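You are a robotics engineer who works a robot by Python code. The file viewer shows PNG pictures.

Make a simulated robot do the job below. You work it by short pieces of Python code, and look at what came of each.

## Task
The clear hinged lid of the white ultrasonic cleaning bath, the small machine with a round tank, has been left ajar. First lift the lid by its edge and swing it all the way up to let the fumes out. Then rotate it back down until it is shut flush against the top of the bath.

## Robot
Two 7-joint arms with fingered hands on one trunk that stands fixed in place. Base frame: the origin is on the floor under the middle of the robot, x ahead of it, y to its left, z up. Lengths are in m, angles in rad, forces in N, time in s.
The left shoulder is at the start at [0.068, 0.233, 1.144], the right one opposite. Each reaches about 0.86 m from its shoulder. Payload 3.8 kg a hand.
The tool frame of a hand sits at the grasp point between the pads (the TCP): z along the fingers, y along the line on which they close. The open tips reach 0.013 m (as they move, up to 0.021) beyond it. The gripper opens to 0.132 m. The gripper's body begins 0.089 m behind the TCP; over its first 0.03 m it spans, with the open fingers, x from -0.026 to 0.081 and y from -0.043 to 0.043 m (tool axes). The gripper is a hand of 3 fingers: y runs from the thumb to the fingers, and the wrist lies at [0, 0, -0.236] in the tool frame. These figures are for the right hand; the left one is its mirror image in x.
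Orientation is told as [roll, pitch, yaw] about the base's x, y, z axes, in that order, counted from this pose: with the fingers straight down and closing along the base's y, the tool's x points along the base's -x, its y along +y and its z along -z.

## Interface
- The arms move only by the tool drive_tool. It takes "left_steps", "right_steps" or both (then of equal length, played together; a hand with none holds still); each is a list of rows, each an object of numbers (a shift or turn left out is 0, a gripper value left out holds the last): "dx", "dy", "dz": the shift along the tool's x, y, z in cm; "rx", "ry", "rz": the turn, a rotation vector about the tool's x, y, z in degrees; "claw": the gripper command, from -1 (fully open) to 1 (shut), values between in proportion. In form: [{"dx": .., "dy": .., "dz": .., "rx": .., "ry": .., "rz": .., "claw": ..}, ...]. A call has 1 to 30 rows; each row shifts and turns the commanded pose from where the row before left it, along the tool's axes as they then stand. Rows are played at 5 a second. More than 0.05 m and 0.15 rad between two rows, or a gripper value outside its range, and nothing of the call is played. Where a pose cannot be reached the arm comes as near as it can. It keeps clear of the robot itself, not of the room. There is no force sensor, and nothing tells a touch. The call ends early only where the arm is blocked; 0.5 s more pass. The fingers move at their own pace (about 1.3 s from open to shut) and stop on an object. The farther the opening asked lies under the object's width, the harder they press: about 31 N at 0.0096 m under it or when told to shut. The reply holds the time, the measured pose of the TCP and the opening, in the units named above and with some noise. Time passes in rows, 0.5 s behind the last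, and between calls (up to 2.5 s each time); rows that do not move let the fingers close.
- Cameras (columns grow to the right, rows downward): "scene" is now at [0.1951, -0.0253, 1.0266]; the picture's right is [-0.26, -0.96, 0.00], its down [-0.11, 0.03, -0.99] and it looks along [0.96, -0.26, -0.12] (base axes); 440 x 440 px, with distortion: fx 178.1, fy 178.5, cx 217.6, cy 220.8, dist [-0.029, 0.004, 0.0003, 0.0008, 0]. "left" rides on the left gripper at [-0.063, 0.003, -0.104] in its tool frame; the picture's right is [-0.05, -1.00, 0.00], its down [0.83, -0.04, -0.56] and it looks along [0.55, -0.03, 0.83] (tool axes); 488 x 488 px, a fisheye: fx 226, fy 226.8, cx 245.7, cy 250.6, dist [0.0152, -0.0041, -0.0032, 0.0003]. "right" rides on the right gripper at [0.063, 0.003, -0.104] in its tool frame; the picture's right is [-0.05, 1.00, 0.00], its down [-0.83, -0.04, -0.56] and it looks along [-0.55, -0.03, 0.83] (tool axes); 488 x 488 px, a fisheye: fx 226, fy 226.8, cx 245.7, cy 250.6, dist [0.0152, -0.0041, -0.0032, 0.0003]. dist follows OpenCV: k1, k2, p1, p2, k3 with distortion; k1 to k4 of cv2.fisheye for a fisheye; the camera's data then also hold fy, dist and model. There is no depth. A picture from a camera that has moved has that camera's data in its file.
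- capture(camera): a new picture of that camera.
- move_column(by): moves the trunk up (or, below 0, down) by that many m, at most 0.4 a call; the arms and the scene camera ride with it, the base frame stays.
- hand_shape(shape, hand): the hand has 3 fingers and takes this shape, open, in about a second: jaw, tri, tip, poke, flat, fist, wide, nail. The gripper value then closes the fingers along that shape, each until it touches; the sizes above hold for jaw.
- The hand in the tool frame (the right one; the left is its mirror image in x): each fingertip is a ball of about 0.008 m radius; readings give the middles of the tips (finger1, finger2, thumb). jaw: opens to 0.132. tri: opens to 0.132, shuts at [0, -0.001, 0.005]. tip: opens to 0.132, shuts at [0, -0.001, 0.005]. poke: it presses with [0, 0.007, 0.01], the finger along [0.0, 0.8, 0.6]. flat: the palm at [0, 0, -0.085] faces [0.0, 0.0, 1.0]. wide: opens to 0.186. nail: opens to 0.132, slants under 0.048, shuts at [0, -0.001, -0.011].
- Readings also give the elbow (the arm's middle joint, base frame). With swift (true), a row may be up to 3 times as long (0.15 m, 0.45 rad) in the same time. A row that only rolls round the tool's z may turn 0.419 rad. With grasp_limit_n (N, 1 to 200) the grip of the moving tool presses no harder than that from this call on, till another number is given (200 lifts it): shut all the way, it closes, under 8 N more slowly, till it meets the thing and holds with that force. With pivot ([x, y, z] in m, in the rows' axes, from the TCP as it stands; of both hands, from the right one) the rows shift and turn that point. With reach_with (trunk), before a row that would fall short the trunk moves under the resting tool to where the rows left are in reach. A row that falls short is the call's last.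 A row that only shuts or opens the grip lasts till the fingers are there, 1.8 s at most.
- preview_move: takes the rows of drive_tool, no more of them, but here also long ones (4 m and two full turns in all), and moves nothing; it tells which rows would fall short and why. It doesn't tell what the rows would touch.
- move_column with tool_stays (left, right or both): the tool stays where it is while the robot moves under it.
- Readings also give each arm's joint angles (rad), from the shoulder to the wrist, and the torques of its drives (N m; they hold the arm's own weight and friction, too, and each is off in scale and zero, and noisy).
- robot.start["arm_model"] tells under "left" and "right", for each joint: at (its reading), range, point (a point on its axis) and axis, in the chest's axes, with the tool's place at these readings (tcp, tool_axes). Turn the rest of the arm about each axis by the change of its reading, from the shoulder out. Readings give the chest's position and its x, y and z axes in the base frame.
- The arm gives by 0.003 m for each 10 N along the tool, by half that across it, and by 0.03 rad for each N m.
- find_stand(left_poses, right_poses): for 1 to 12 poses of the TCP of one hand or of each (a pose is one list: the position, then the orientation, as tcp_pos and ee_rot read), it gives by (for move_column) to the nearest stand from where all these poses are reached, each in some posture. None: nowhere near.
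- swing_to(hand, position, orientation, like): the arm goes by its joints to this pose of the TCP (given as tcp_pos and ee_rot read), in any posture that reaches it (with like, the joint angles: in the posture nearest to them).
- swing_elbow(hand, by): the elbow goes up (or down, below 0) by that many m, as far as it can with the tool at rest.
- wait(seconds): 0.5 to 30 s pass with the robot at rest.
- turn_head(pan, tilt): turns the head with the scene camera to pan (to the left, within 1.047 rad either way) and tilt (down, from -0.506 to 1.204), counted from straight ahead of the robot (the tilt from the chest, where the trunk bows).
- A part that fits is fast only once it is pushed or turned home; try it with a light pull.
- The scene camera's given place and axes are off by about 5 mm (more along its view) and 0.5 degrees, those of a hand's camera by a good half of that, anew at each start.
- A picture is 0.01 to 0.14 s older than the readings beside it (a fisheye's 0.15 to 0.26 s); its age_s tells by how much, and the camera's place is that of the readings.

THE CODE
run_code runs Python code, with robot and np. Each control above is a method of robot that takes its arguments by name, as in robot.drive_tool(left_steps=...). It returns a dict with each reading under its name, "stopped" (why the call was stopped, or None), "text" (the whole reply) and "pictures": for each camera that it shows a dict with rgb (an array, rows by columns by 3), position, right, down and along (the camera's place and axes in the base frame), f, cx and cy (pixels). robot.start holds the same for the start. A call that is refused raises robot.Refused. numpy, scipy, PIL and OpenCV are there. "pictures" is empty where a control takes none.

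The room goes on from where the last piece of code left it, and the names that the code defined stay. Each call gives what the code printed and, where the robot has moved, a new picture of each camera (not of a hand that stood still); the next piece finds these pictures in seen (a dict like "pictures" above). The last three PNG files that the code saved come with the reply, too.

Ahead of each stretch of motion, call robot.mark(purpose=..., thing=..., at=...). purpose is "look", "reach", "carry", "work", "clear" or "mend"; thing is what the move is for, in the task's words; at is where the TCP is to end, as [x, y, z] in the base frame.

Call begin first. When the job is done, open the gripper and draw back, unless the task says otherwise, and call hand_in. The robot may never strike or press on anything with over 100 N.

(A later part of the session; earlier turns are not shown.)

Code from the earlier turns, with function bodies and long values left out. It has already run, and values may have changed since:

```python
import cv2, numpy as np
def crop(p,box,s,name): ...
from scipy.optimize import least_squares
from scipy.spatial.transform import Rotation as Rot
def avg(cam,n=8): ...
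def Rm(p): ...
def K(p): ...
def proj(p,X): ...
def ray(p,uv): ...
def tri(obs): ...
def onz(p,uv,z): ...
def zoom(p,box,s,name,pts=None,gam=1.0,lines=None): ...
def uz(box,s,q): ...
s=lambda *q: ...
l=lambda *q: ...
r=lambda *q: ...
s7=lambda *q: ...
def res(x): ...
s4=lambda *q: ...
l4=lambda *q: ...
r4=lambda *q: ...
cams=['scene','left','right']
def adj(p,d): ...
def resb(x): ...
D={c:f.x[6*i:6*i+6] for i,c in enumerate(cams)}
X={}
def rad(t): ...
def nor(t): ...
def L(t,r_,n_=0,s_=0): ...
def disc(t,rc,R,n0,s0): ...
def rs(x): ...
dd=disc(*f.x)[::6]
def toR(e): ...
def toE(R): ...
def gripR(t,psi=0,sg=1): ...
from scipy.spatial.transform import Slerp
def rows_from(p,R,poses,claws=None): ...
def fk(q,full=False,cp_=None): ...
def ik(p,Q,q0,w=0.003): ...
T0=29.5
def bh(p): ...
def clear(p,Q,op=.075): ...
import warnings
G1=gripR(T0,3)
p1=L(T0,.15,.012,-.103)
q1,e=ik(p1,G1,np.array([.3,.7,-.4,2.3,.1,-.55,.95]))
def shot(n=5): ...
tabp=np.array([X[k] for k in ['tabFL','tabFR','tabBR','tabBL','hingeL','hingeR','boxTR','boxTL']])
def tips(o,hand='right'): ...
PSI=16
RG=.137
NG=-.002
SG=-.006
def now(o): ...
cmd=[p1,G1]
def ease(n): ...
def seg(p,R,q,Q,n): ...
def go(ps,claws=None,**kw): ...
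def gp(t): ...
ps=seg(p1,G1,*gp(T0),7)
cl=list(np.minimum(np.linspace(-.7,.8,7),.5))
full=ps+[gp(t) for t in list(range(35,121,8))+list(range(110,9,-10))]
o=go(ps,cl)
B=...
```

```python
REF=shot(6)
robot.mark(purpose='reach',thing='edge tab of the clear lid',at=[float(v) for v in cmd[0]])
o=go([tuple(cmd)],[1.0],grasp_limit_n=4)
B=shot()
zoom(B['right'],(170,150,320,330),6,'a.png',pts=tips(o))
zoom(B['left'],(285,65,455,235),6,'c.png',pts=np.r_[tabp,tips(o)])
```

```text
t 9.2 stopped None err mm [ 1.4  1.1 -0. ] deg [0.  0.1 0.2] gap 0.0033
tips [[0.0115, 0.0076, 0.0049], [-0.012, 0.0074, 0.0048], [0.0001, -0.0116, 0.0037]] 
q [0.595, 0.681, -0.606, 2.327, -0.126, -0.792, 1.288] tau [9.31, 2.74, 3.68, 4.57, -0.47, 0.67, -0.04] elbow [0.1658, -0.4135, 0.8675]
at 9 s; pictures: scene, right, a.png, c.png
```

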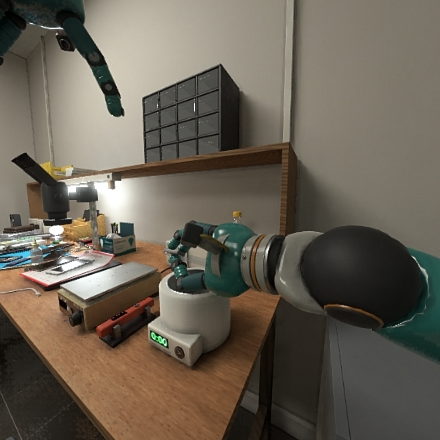

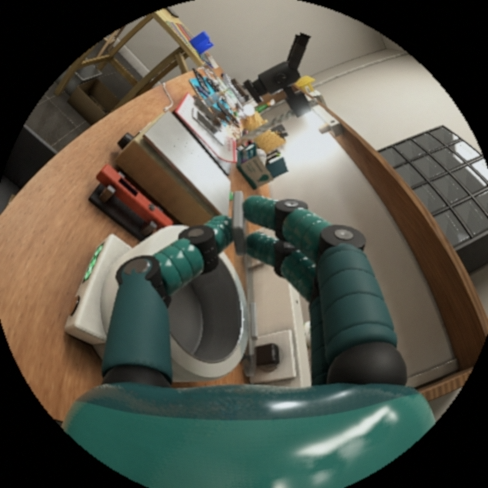

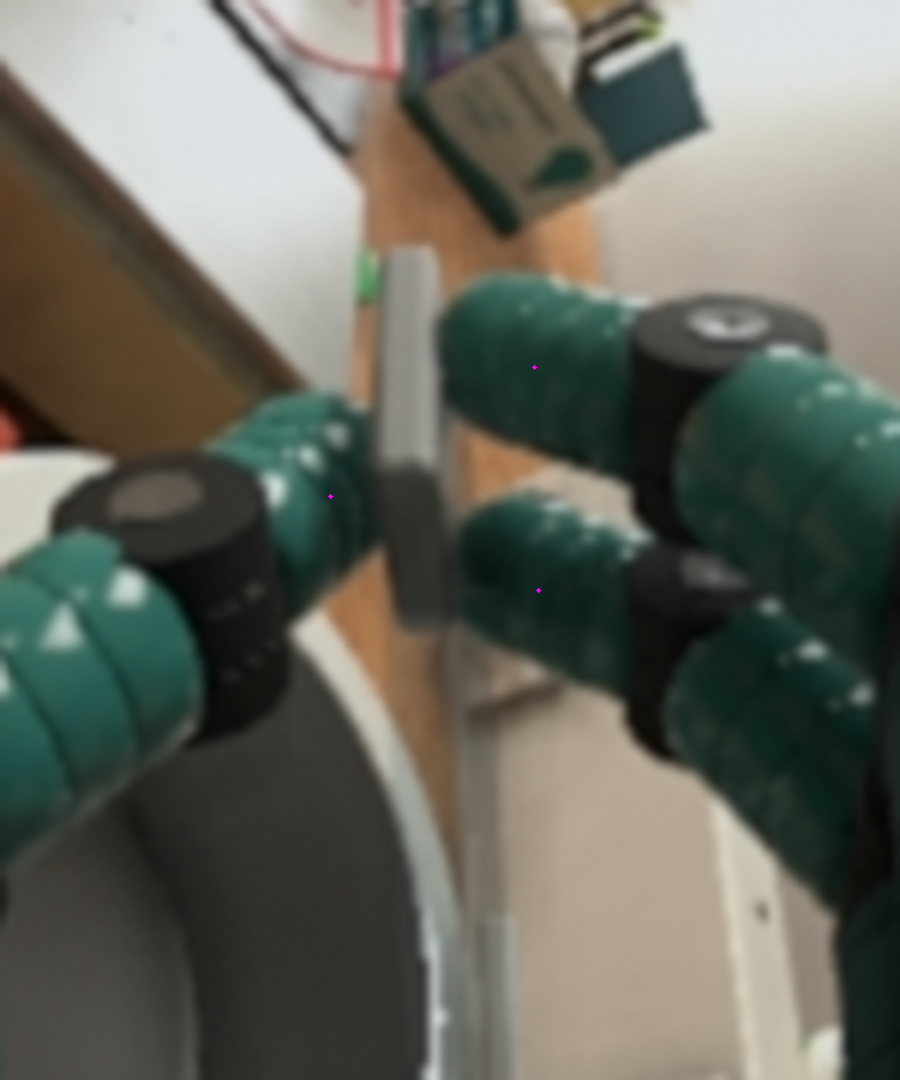

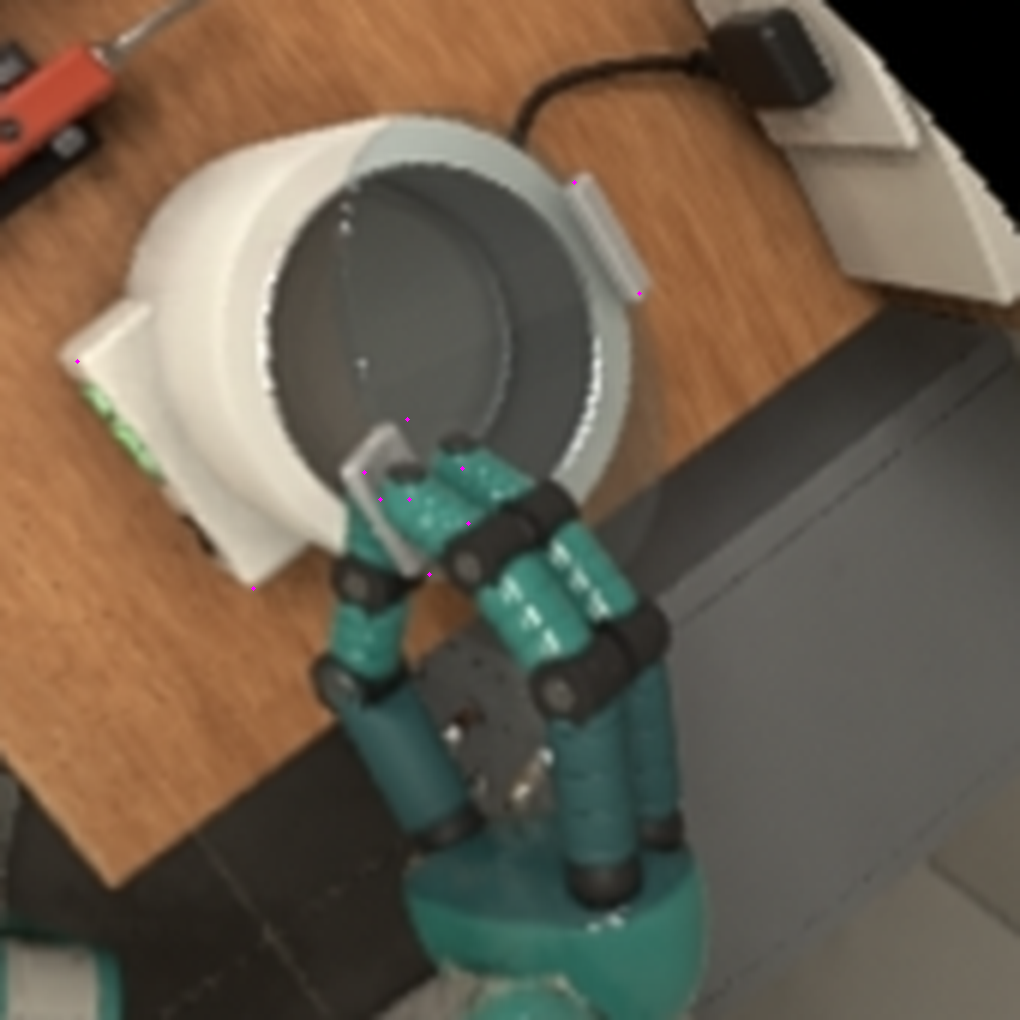

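```python
def gray(p): return cv2.cvtColor(p['rgb'],cv2.COLOR_RGB2GRAY).astype(np.float32)
from scipy.ndimage import map_coordinates,gaussian_filter
def shift(p0,p1,box):
    a=gaussian_filter(gray(p0),.7);c=gaussian_filter(gray(p1),.7)
    yy,xx=np.mgrid[box[1]:box[3],box[0]:box[2]];t=a[yy,xx]
    def r(x): return (map_coordinates(c,[yy+x[1],xx+x[0]],order=3)*x[2]+x[3]-t).ravel()
    return least_squares(r,[0.01,0.01,1,0],loss='soft_l1',f_scale=4,diff_step=None).x[:2]
def moved(B):
    s1=shift(REF['scene'],B['scene'],(147,325,190,362));s0=shift(REF['scene'],B['scene'],(56,285,125,345))
    l1=shift(REF['left'],B['left'],(292,112,318,150));l0=shift(REF['left'],B['left'],(245,70,300,120))
    l2=shift(REF['left'],B['left'],(326,82,345,108))
    print('bath shift px: scene panel',(s1-s0).round(2),'left panel',(l1-l0).round(2),'left rim',(l2-l0).round(2),'| bg',s0.round(2),l0.round(2))
def arc(t0,t1,n): return [gp(t0+(t1-t0)*k) for k in ease(n)]
def look():
    global B
    B=shot();moved(B)
    zoom(B['right'],(140,150,320,390),5,'a.png',pts=np.r_[tips(o),tabp[4:6]])
    zoom(B['scene'],(130,190,290,380),6,'b.png',pts=np.r_[tabp[4:],tips(o)])
    zoom(B['left'],(285,65,465,245),6,'c.png',pts=np.r_[tabp[4:],tips(o)])
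moved(B)
TH=82
robot.mark(purpose='work',thing='clear lid: swing it all the way up',at=[float(v) for v in gp(TH)[0]])
o=go(arc(T0,TH,11));look()
```

```text
bath shift px: scene panel [0.04 0.02] left panel [0.06 0.09] left rim [0.09 0.05] | bg [ 0.03 -0.03] [-0.11 -0.09]
t 11.6 stopped None err mm [-1.3 -0.1  1.3] deg [ 0.1  0.2 -0. ] gap 0.004
tips [[0.0115, 0.0076, 0.0049], [-0.0119, 0.0076, 0.0049], [0.0001, -0.0116, 0.0037]] 
q [0.773, 0.915, -0.253, 2.129, 0.944, -0.756, 1.6] tau [10.05, 7.18, 4.47, 1.83, -0.1, 0.13, 0.0] elbow [0.2175, -0.462, 0.9458]
bath shift px: scene panel [-0.02  0.02] left panel [0.05 0.06] left rim [0.04 0.  ] | bg [0.09 0.29] [-0.04 -0.06]
at 12 s; pictures: scene, right, a.png, b.png, c.png
```

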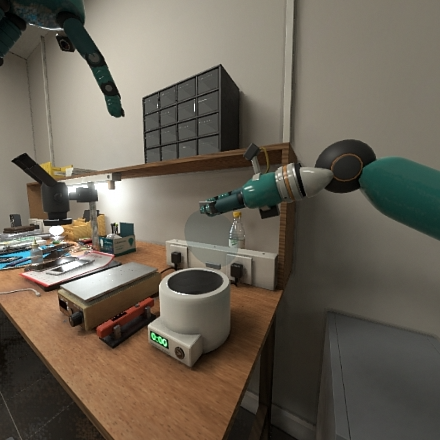

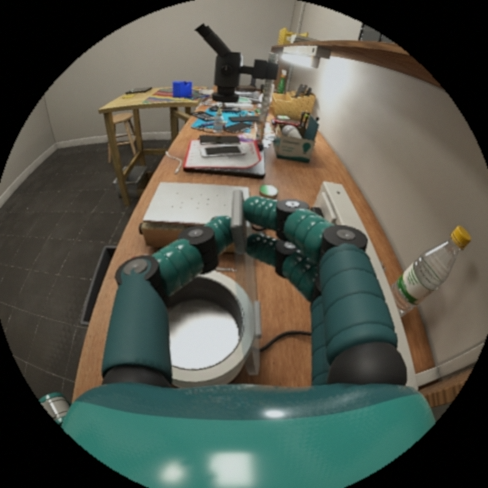

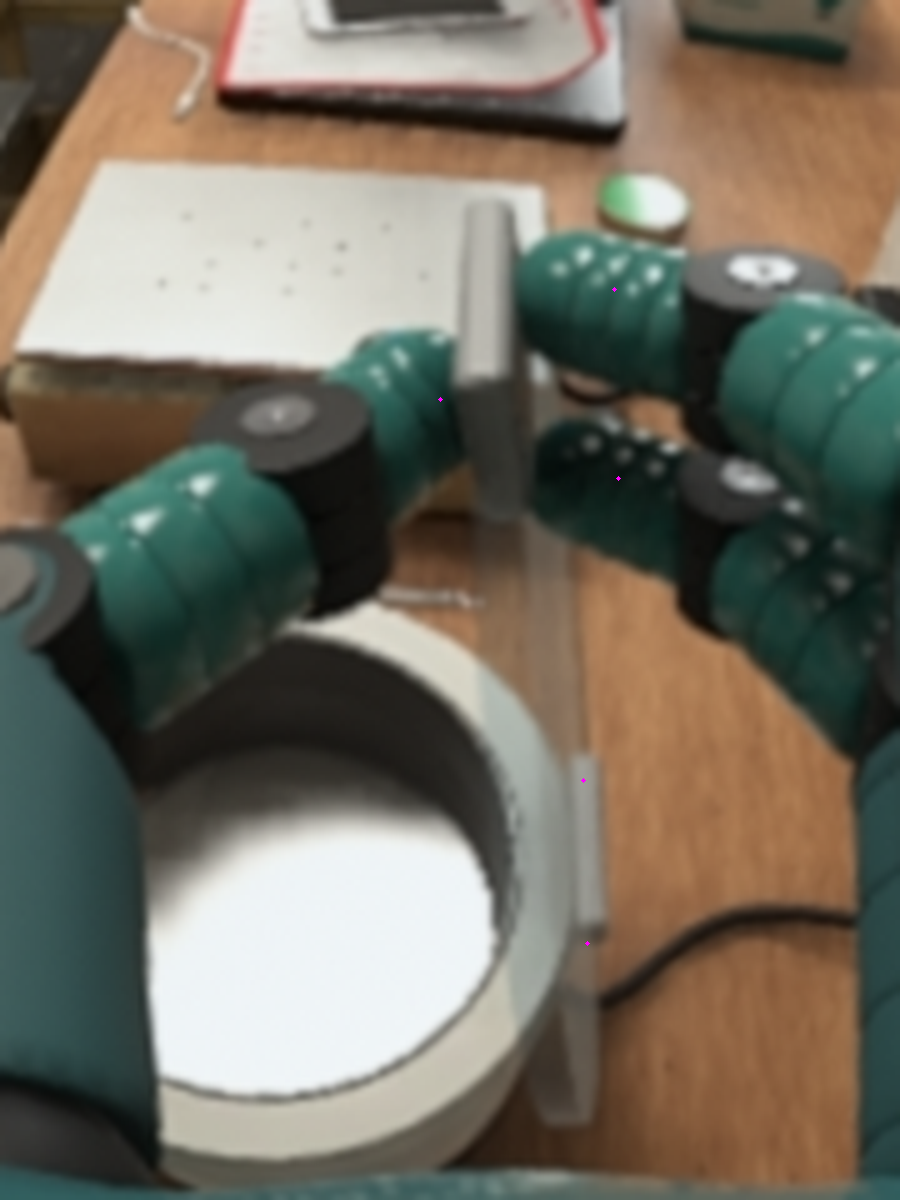

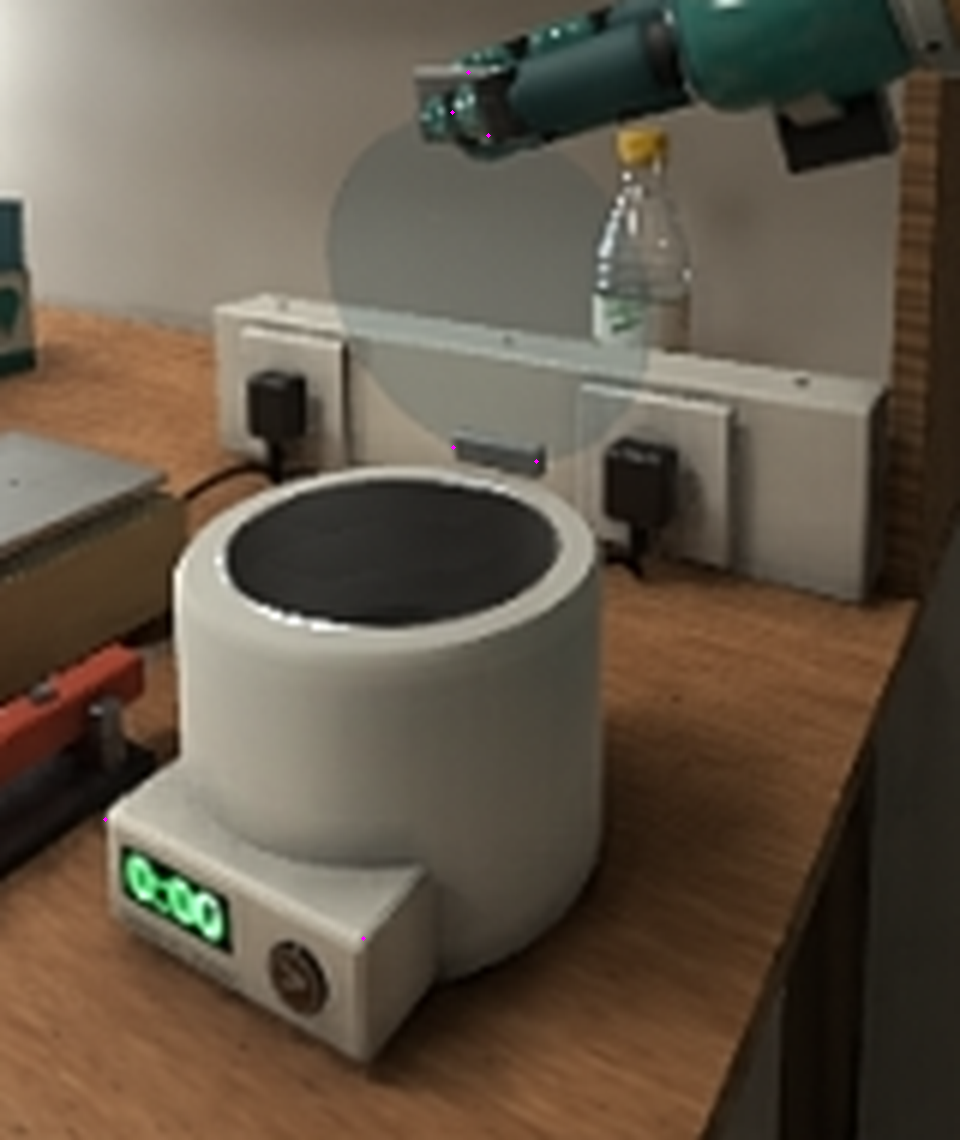

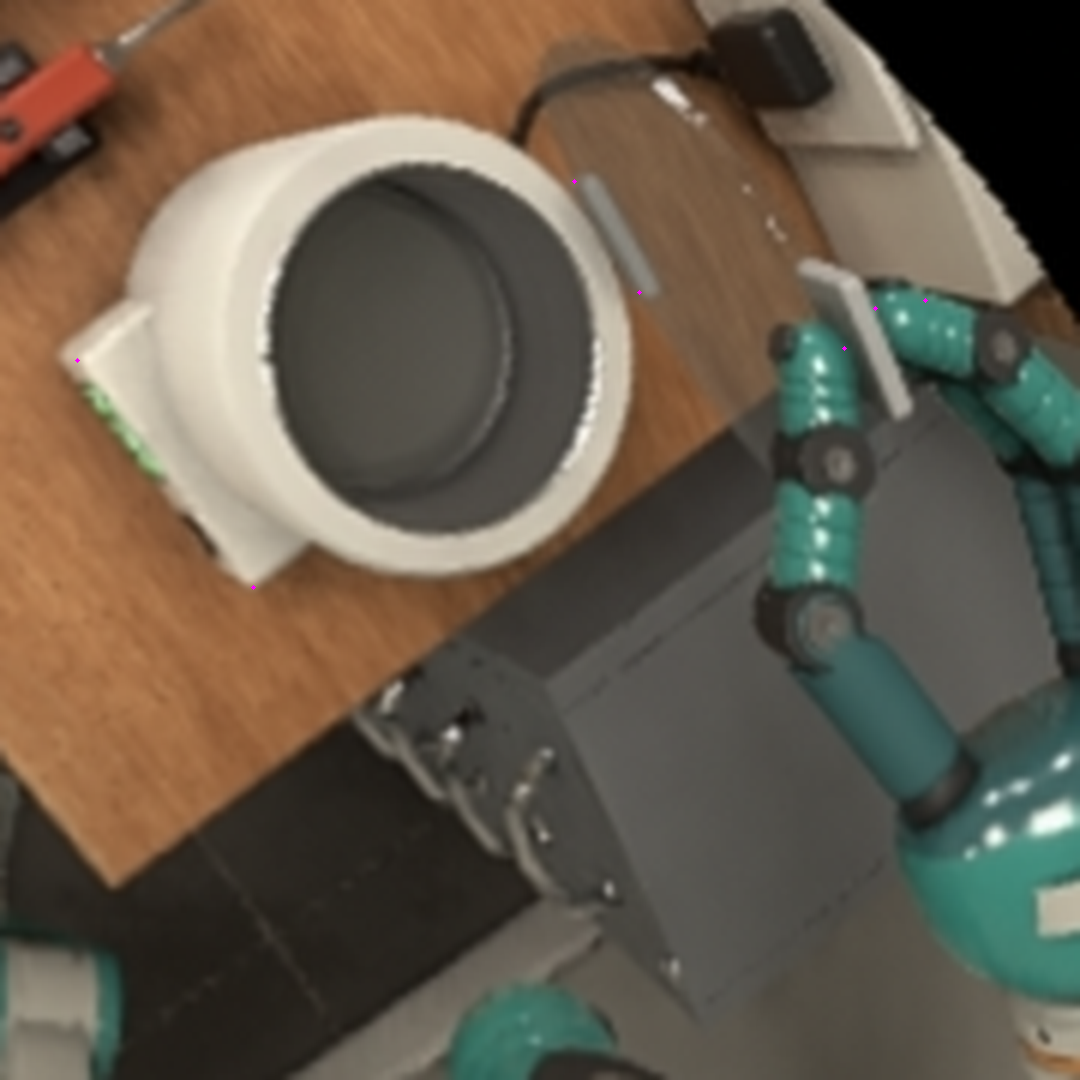

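```python
def bshift(B):
    l0=shift(REF['left'],B['left'],(245,70,300,120));l1=shift(REF['left'],B['left'],(292,112,318,150));l2=shift(REF['left'],B['left'],(326,82,345,108))
    return max(np.linalg.norm(l1-l0),np.linalg.norm(l2-l0))
R82=B['right']
robot.mark(purpose='work',thing='clear lid: swing it all the way up',at=[float(v) for v in gp(106)[0]])
for t in (93,100,106):
    o=go(arc(TH,t,3 if t==93 else 2));TH=t
    B=shot(3);d=bshift(B);ts=shift(R82,B['right'],(228,188,248,256))
    print('hand angle',t,'bath px',round(d,2),'tab shift in hand cam',ts.round(2))
    if d>.35 or abs(ts[0])>1.5 or o['right_finger_gap']>.006 or o['stopped']: break
look()
```

```text
t 12.7 stopped None err mm [-0.3 -0.7  1.2] deg [ 0.2  0.1 -0.2] gap 0.0041
tips [[0.0115, 0.0076, 0.0049], [-0.0119, 0.0076, 0.0049], [0.0001, -0.0116, 0.0037]] 
q [0.796, 0.941, -0.222, 2.007, 1.192, -0.724, 1.562] tau [9.98, 7.33, 4.49, 1.81, 0.01, 0.38, -0.1] elbow [0.2154, -0.4673, 0.9556]
hand angle 93 bath px 0.16 tab shift in hand cam [-0.03 -0.01]
t 13.6 stopped None err mm [ 1.  -2.3  1.1] deg [ 0.   0.  -0.1] gap 0.0045
tips [[0.0115, 0.0076, 0.0049], [-0.0119, 0.0076, 0.0049], [-0.0003, -0.012, 0.0031]] 
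q [0.812, 0.955, -0.215, 1.923, 1.347, -0.712, 1.531] tau [10.87, 7.32, 4.01, 2.43, 0.02, 0.08, 0.01] elbow [0.2208, -0.4699, 0.9616]
hand angle 100 bath px 0.14 tab shift in hand cam [ 0.24 -0.21]
t 14.3 stopped None err mm [-0.4 -0.7  0.5] deg [-0.1  0.1 -0.1] gap 0.0045
tips [[0.0115, 0.0076, 0.0049], [-0.0119, 0.0076, 0.0049], [-0.0003, -0.012, 0.0031]] 
q [0.817, 0.942, -0.195, 1.852, 1.461, -0.726, 1.496] tau [10.68, 7.03, 4.32, 2.78, 0.24, 0.16, -0.08] elbow [0.2228, -0.4676, 0.9587]
hand angle 106 bath px 0.08 tab shift in hand cam [ 0.05 -0.55]
bath shift px: scene panel [0.01 0.02] left panel [0.08 0.08] left rim [-0.12  0.08] | bg [-0.    0.05] [-0.07 -0.08]
at 14 s; pictures: scene, right, a.png, b.png, c.png
```

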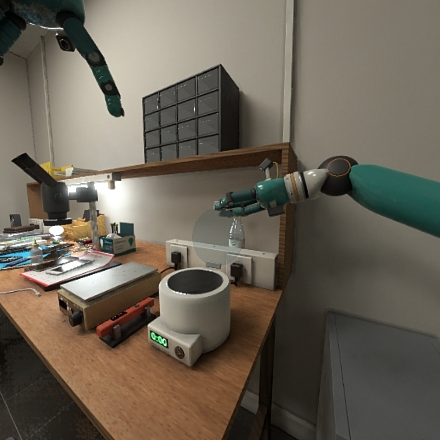

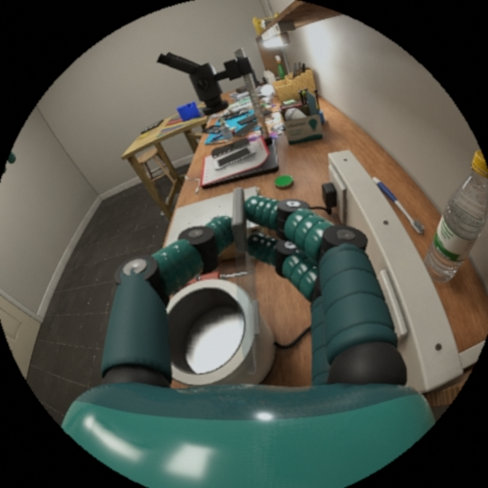

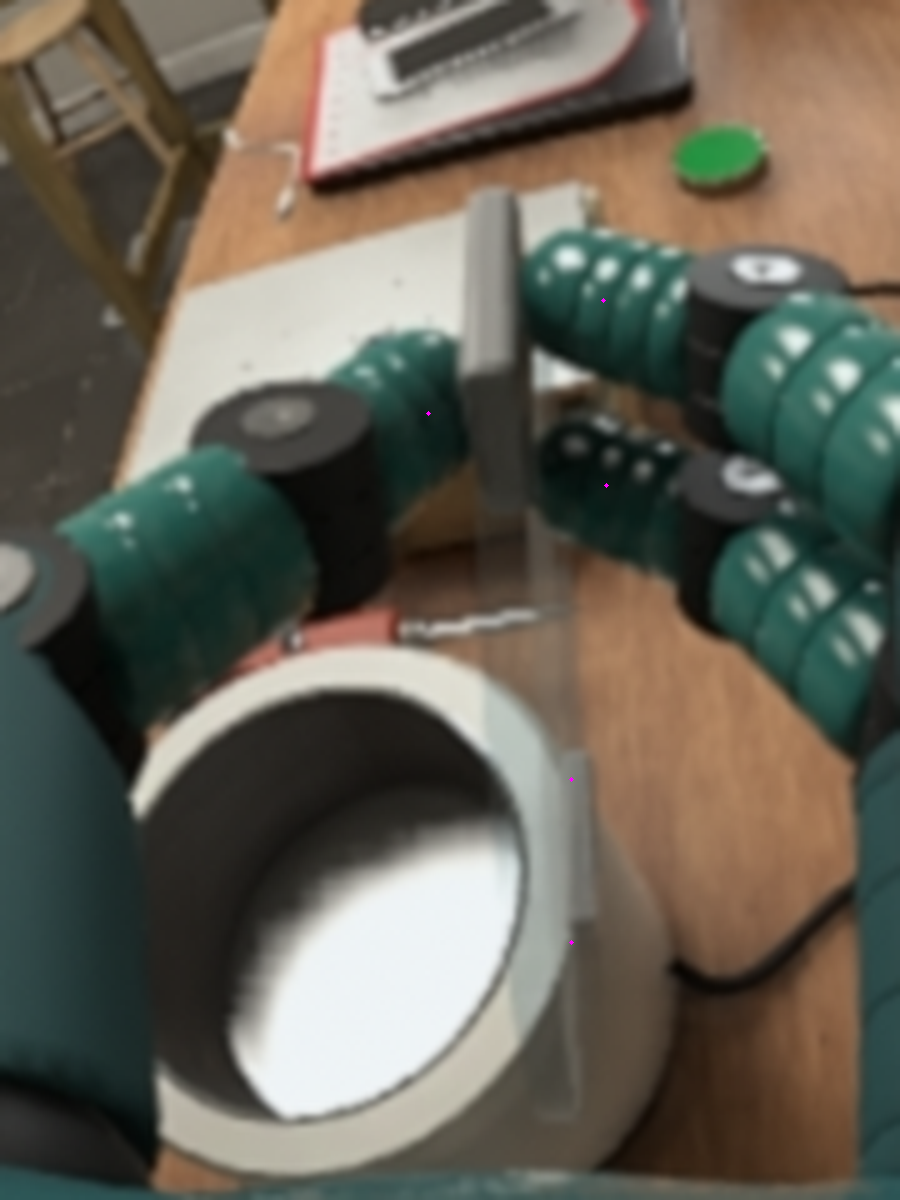

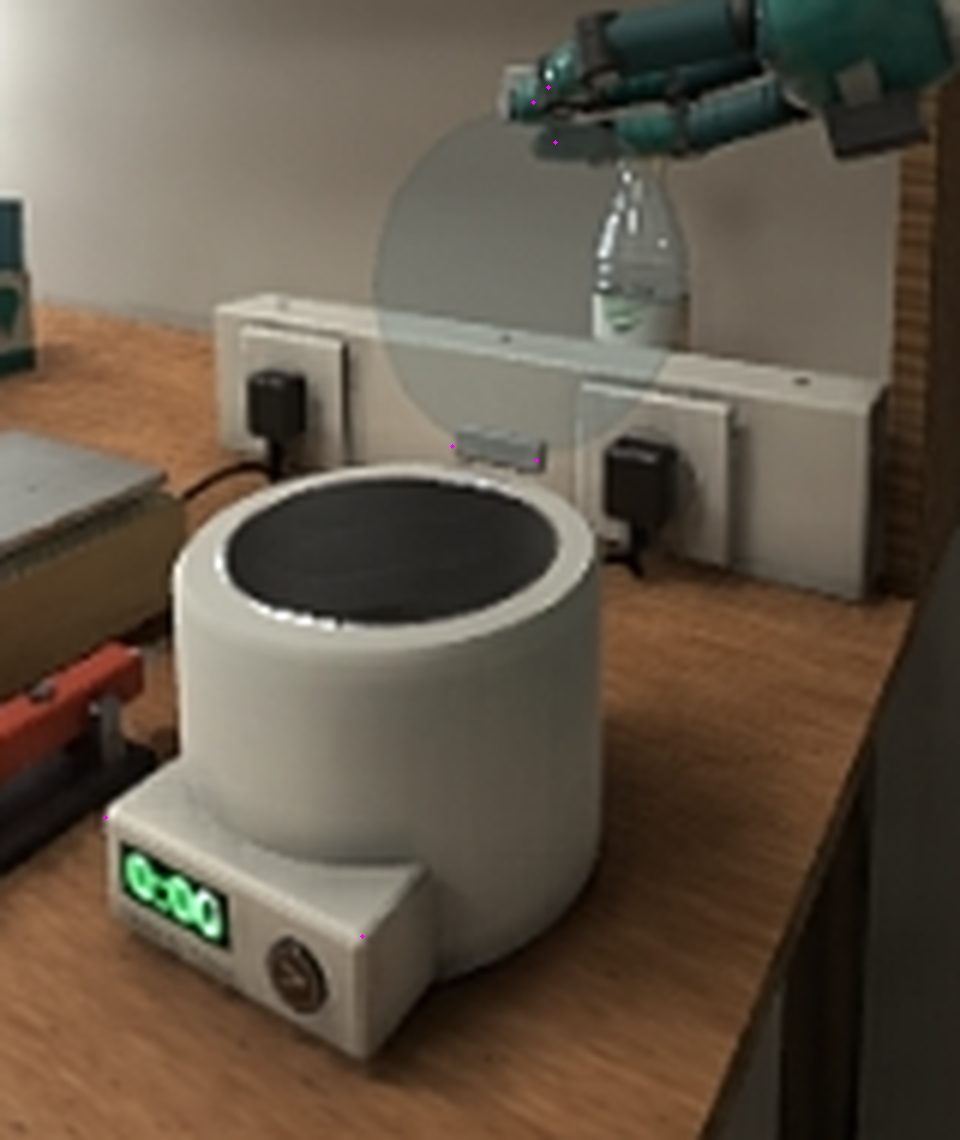

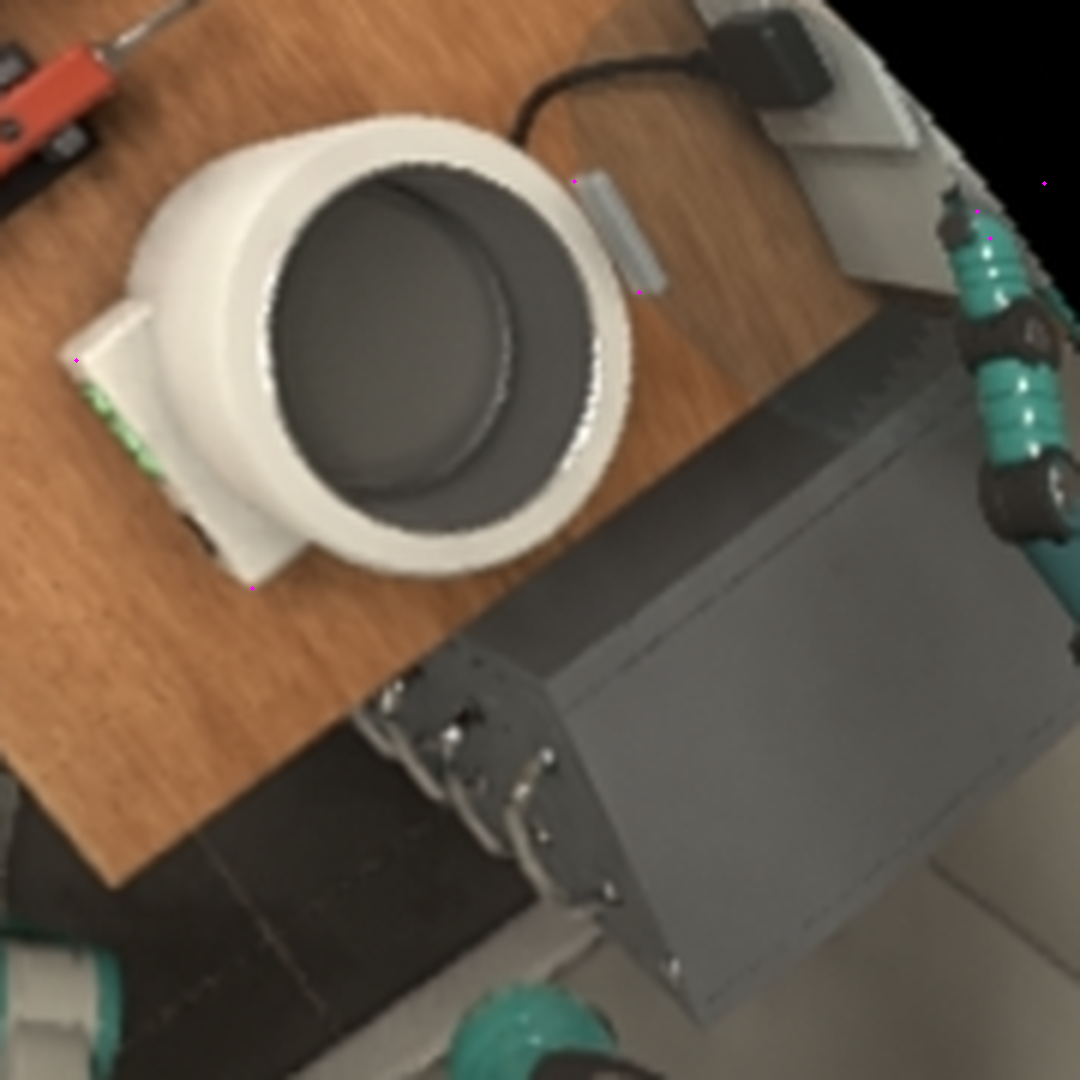

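```python
robot.mark(purpose='work',thing='clear lid: swing it all the way up',at=[float(v) for v in gp(112)[0]])
for t in (112,117,122):
    o=go(arc(TH,t,2));TH=t
    B=shot(3);d=bshift(B);ts=shift(R82,B['right'],(228,188,248,256))
    print('hand angle',t,'bath px',round(d,2),'tab shift in hand cam',ts.round(2))
    if d>.35 or abs(ts[0])>1.2 or o['right_finger_gap']>.0058 or o['stopped']: break
look()
```

```text
t 15.1 stopped None err mm [-2.3  1.3  1.9] deg [ 0.1  0.2 -0.4] gap 0.0046
tips [[0.0123, 0.0072, 0.0048], [-0.0121, 0.0071, 0.0046], [-0.0008, -0.0135, 0.0039]] 
q [0.827, 0.92, -0.176, 1.775, 1.567, -0.754, 1.463] tau [10.48, 7.59, 3.81, 1.14, -0.28, 0.01, -0.06] elbow [0.226, -0.463, 0.9587]
hand angle 112 bath px 0.6 tab shift in hand cam [-0.76  0.02]
bath shift px: scene panel [ 0.83 -2.27] left panel [0.18 0.32] left rim [0.26 0.21] | bg [0.12 0.12] [-0.04 -0.23]
at 15 s; pictures: scene, right, a.png, b.png, c.png
```

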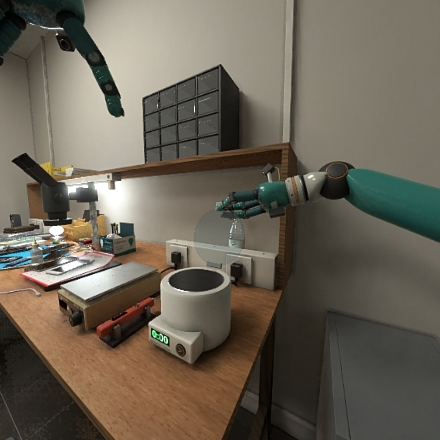

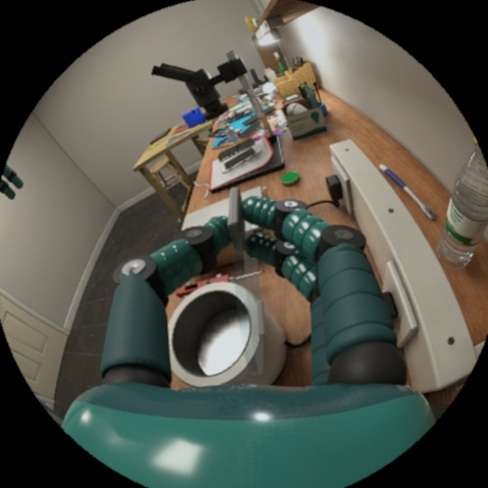

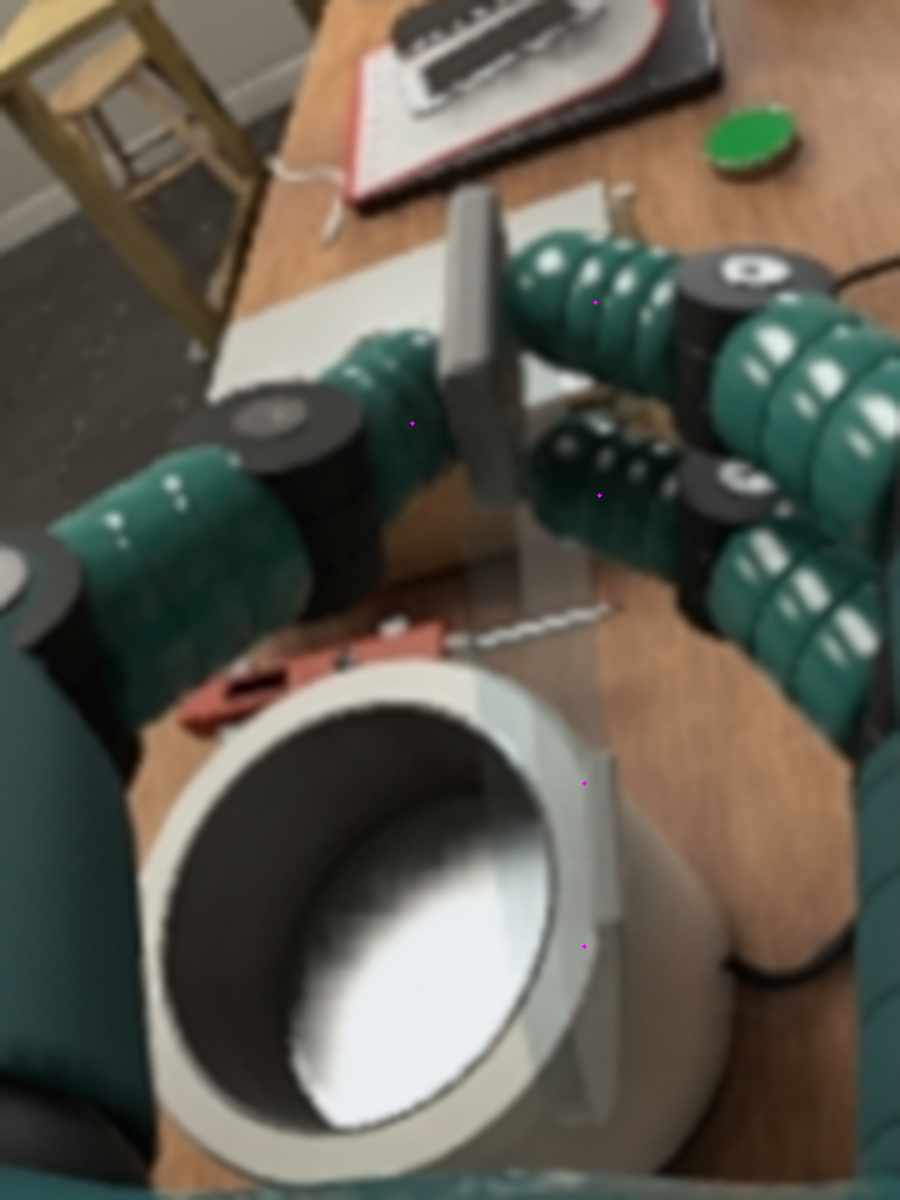

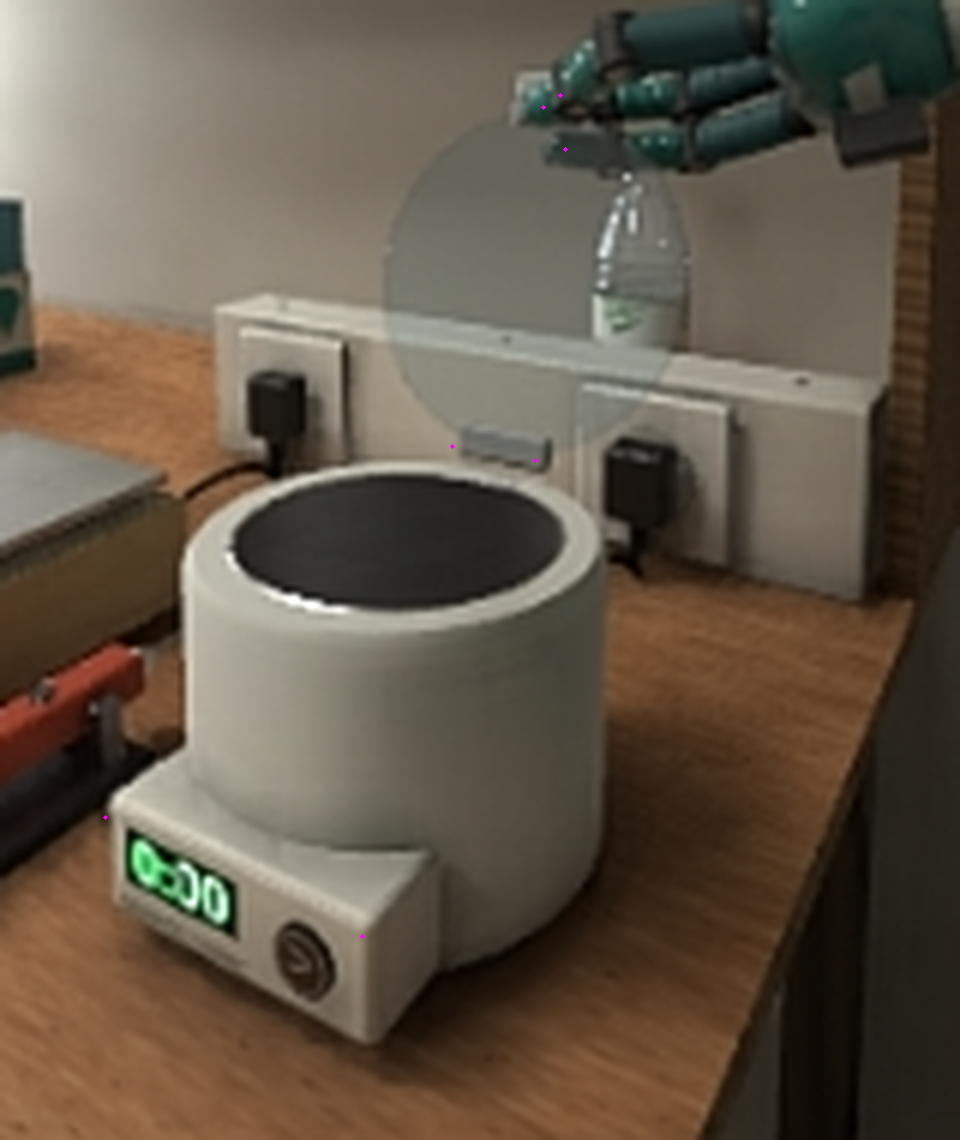

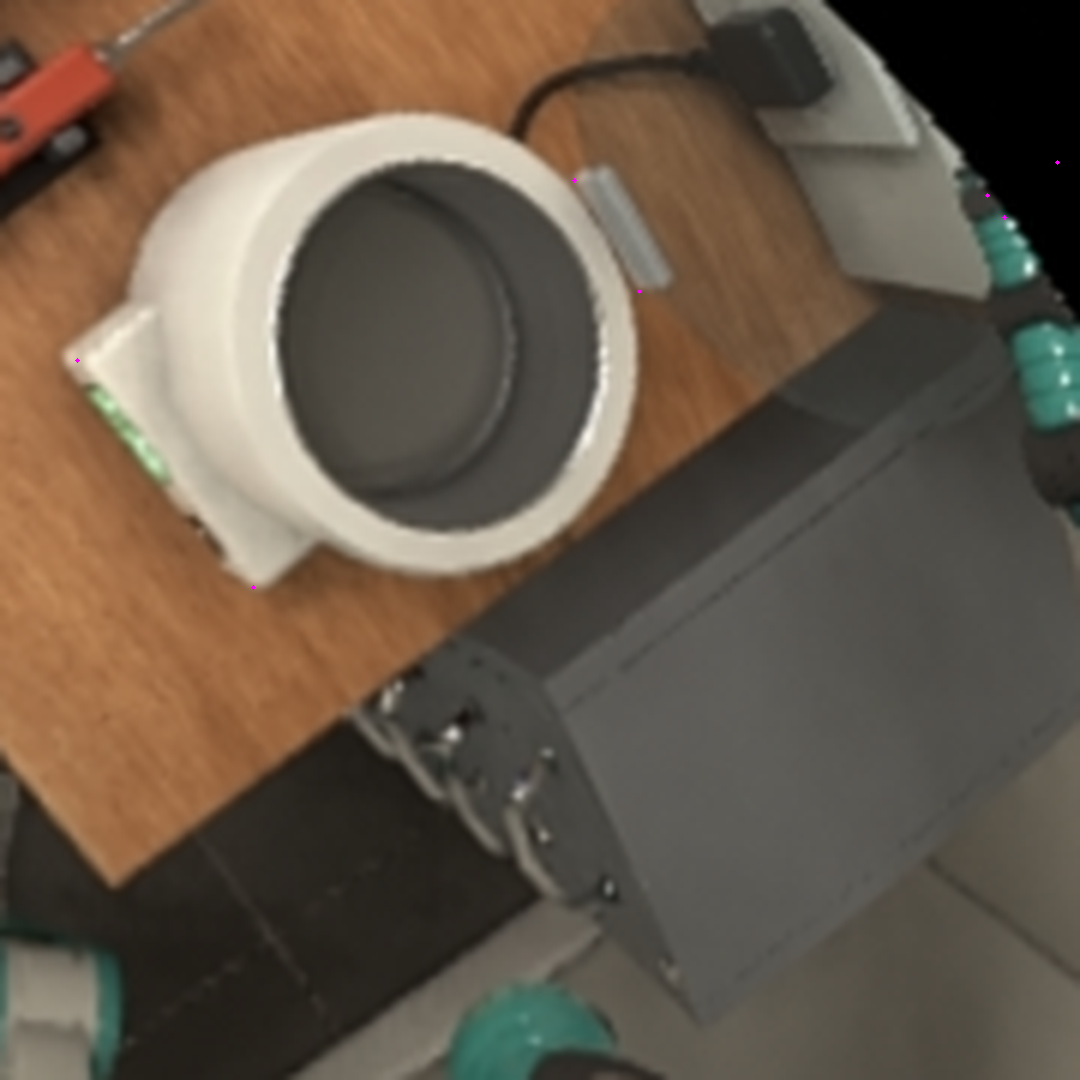

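```python
robot.mark(purpose='work',thing='clear lid: hold it fully open to let the fumes out',at=[float(v) for v in gp(106.5)[0]])
o=go(arc(TH,106.5,3));TH=106.5
robot.wait(seconds=2)
B=shot(4);moved(B)
robot.mark(purpose='work',thing='clear lid: rotate it back down',at=[float(v) for v in gp(18)[0]])
o=go(arc(TH,18,17));TH=18
look()
```

```text
t 16.1 stopped None err mm [-1.  -1.1  0.8] deg [-0.3 -0.  -0.1] gap 0.0047
tips [[0.0119, 0.0084, 0.0045], [-0.0116, 0.008, 0.0041], [0.0004, -0.0126, 0.0029]] 
q [0.82, 0.941, -0.197, 1.847, 1.459, -0.726, 1.506] tau [11.22, 7.28, 3.86, 2.82, 0.25, 0.32, -0.05] elbow [0.2234, -0.4703, 0.9555]
bath shift px: scene panel [0.74 0.24] left panel [0.25 0.54] left rim [0.22 0.31] | bg [0.03 0.08] [-0.11 -0.09]
t 21.8 stopped None err mm [-0.5 -0.8 -0.4] deg [ 0.   0.2 -0.1] gap 0.004
tips [[0.0119, 0.0084, 0.0045], [-0.0116, 0.008, 0.0041], [-0.0006, -0.0113, 0.0048]] 
q [0.548, 0.668, -0.696, 2.274, -0.375, -0.71, 1.248] tau [9.18, 2.6, 2.71, 5.71, -0.27, 0.9, -0.06] elbow [0.1489, -0.407, 0.8592]
bath shift px: scene panel [0.17 0.18] left panel [0.17 0.33] left rim [0.38 0.27] | bg [-0.02  0.23] [-0.16 -0.09]
at 22 s; pictures: scene, right, a.png, b.png, c.png
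```

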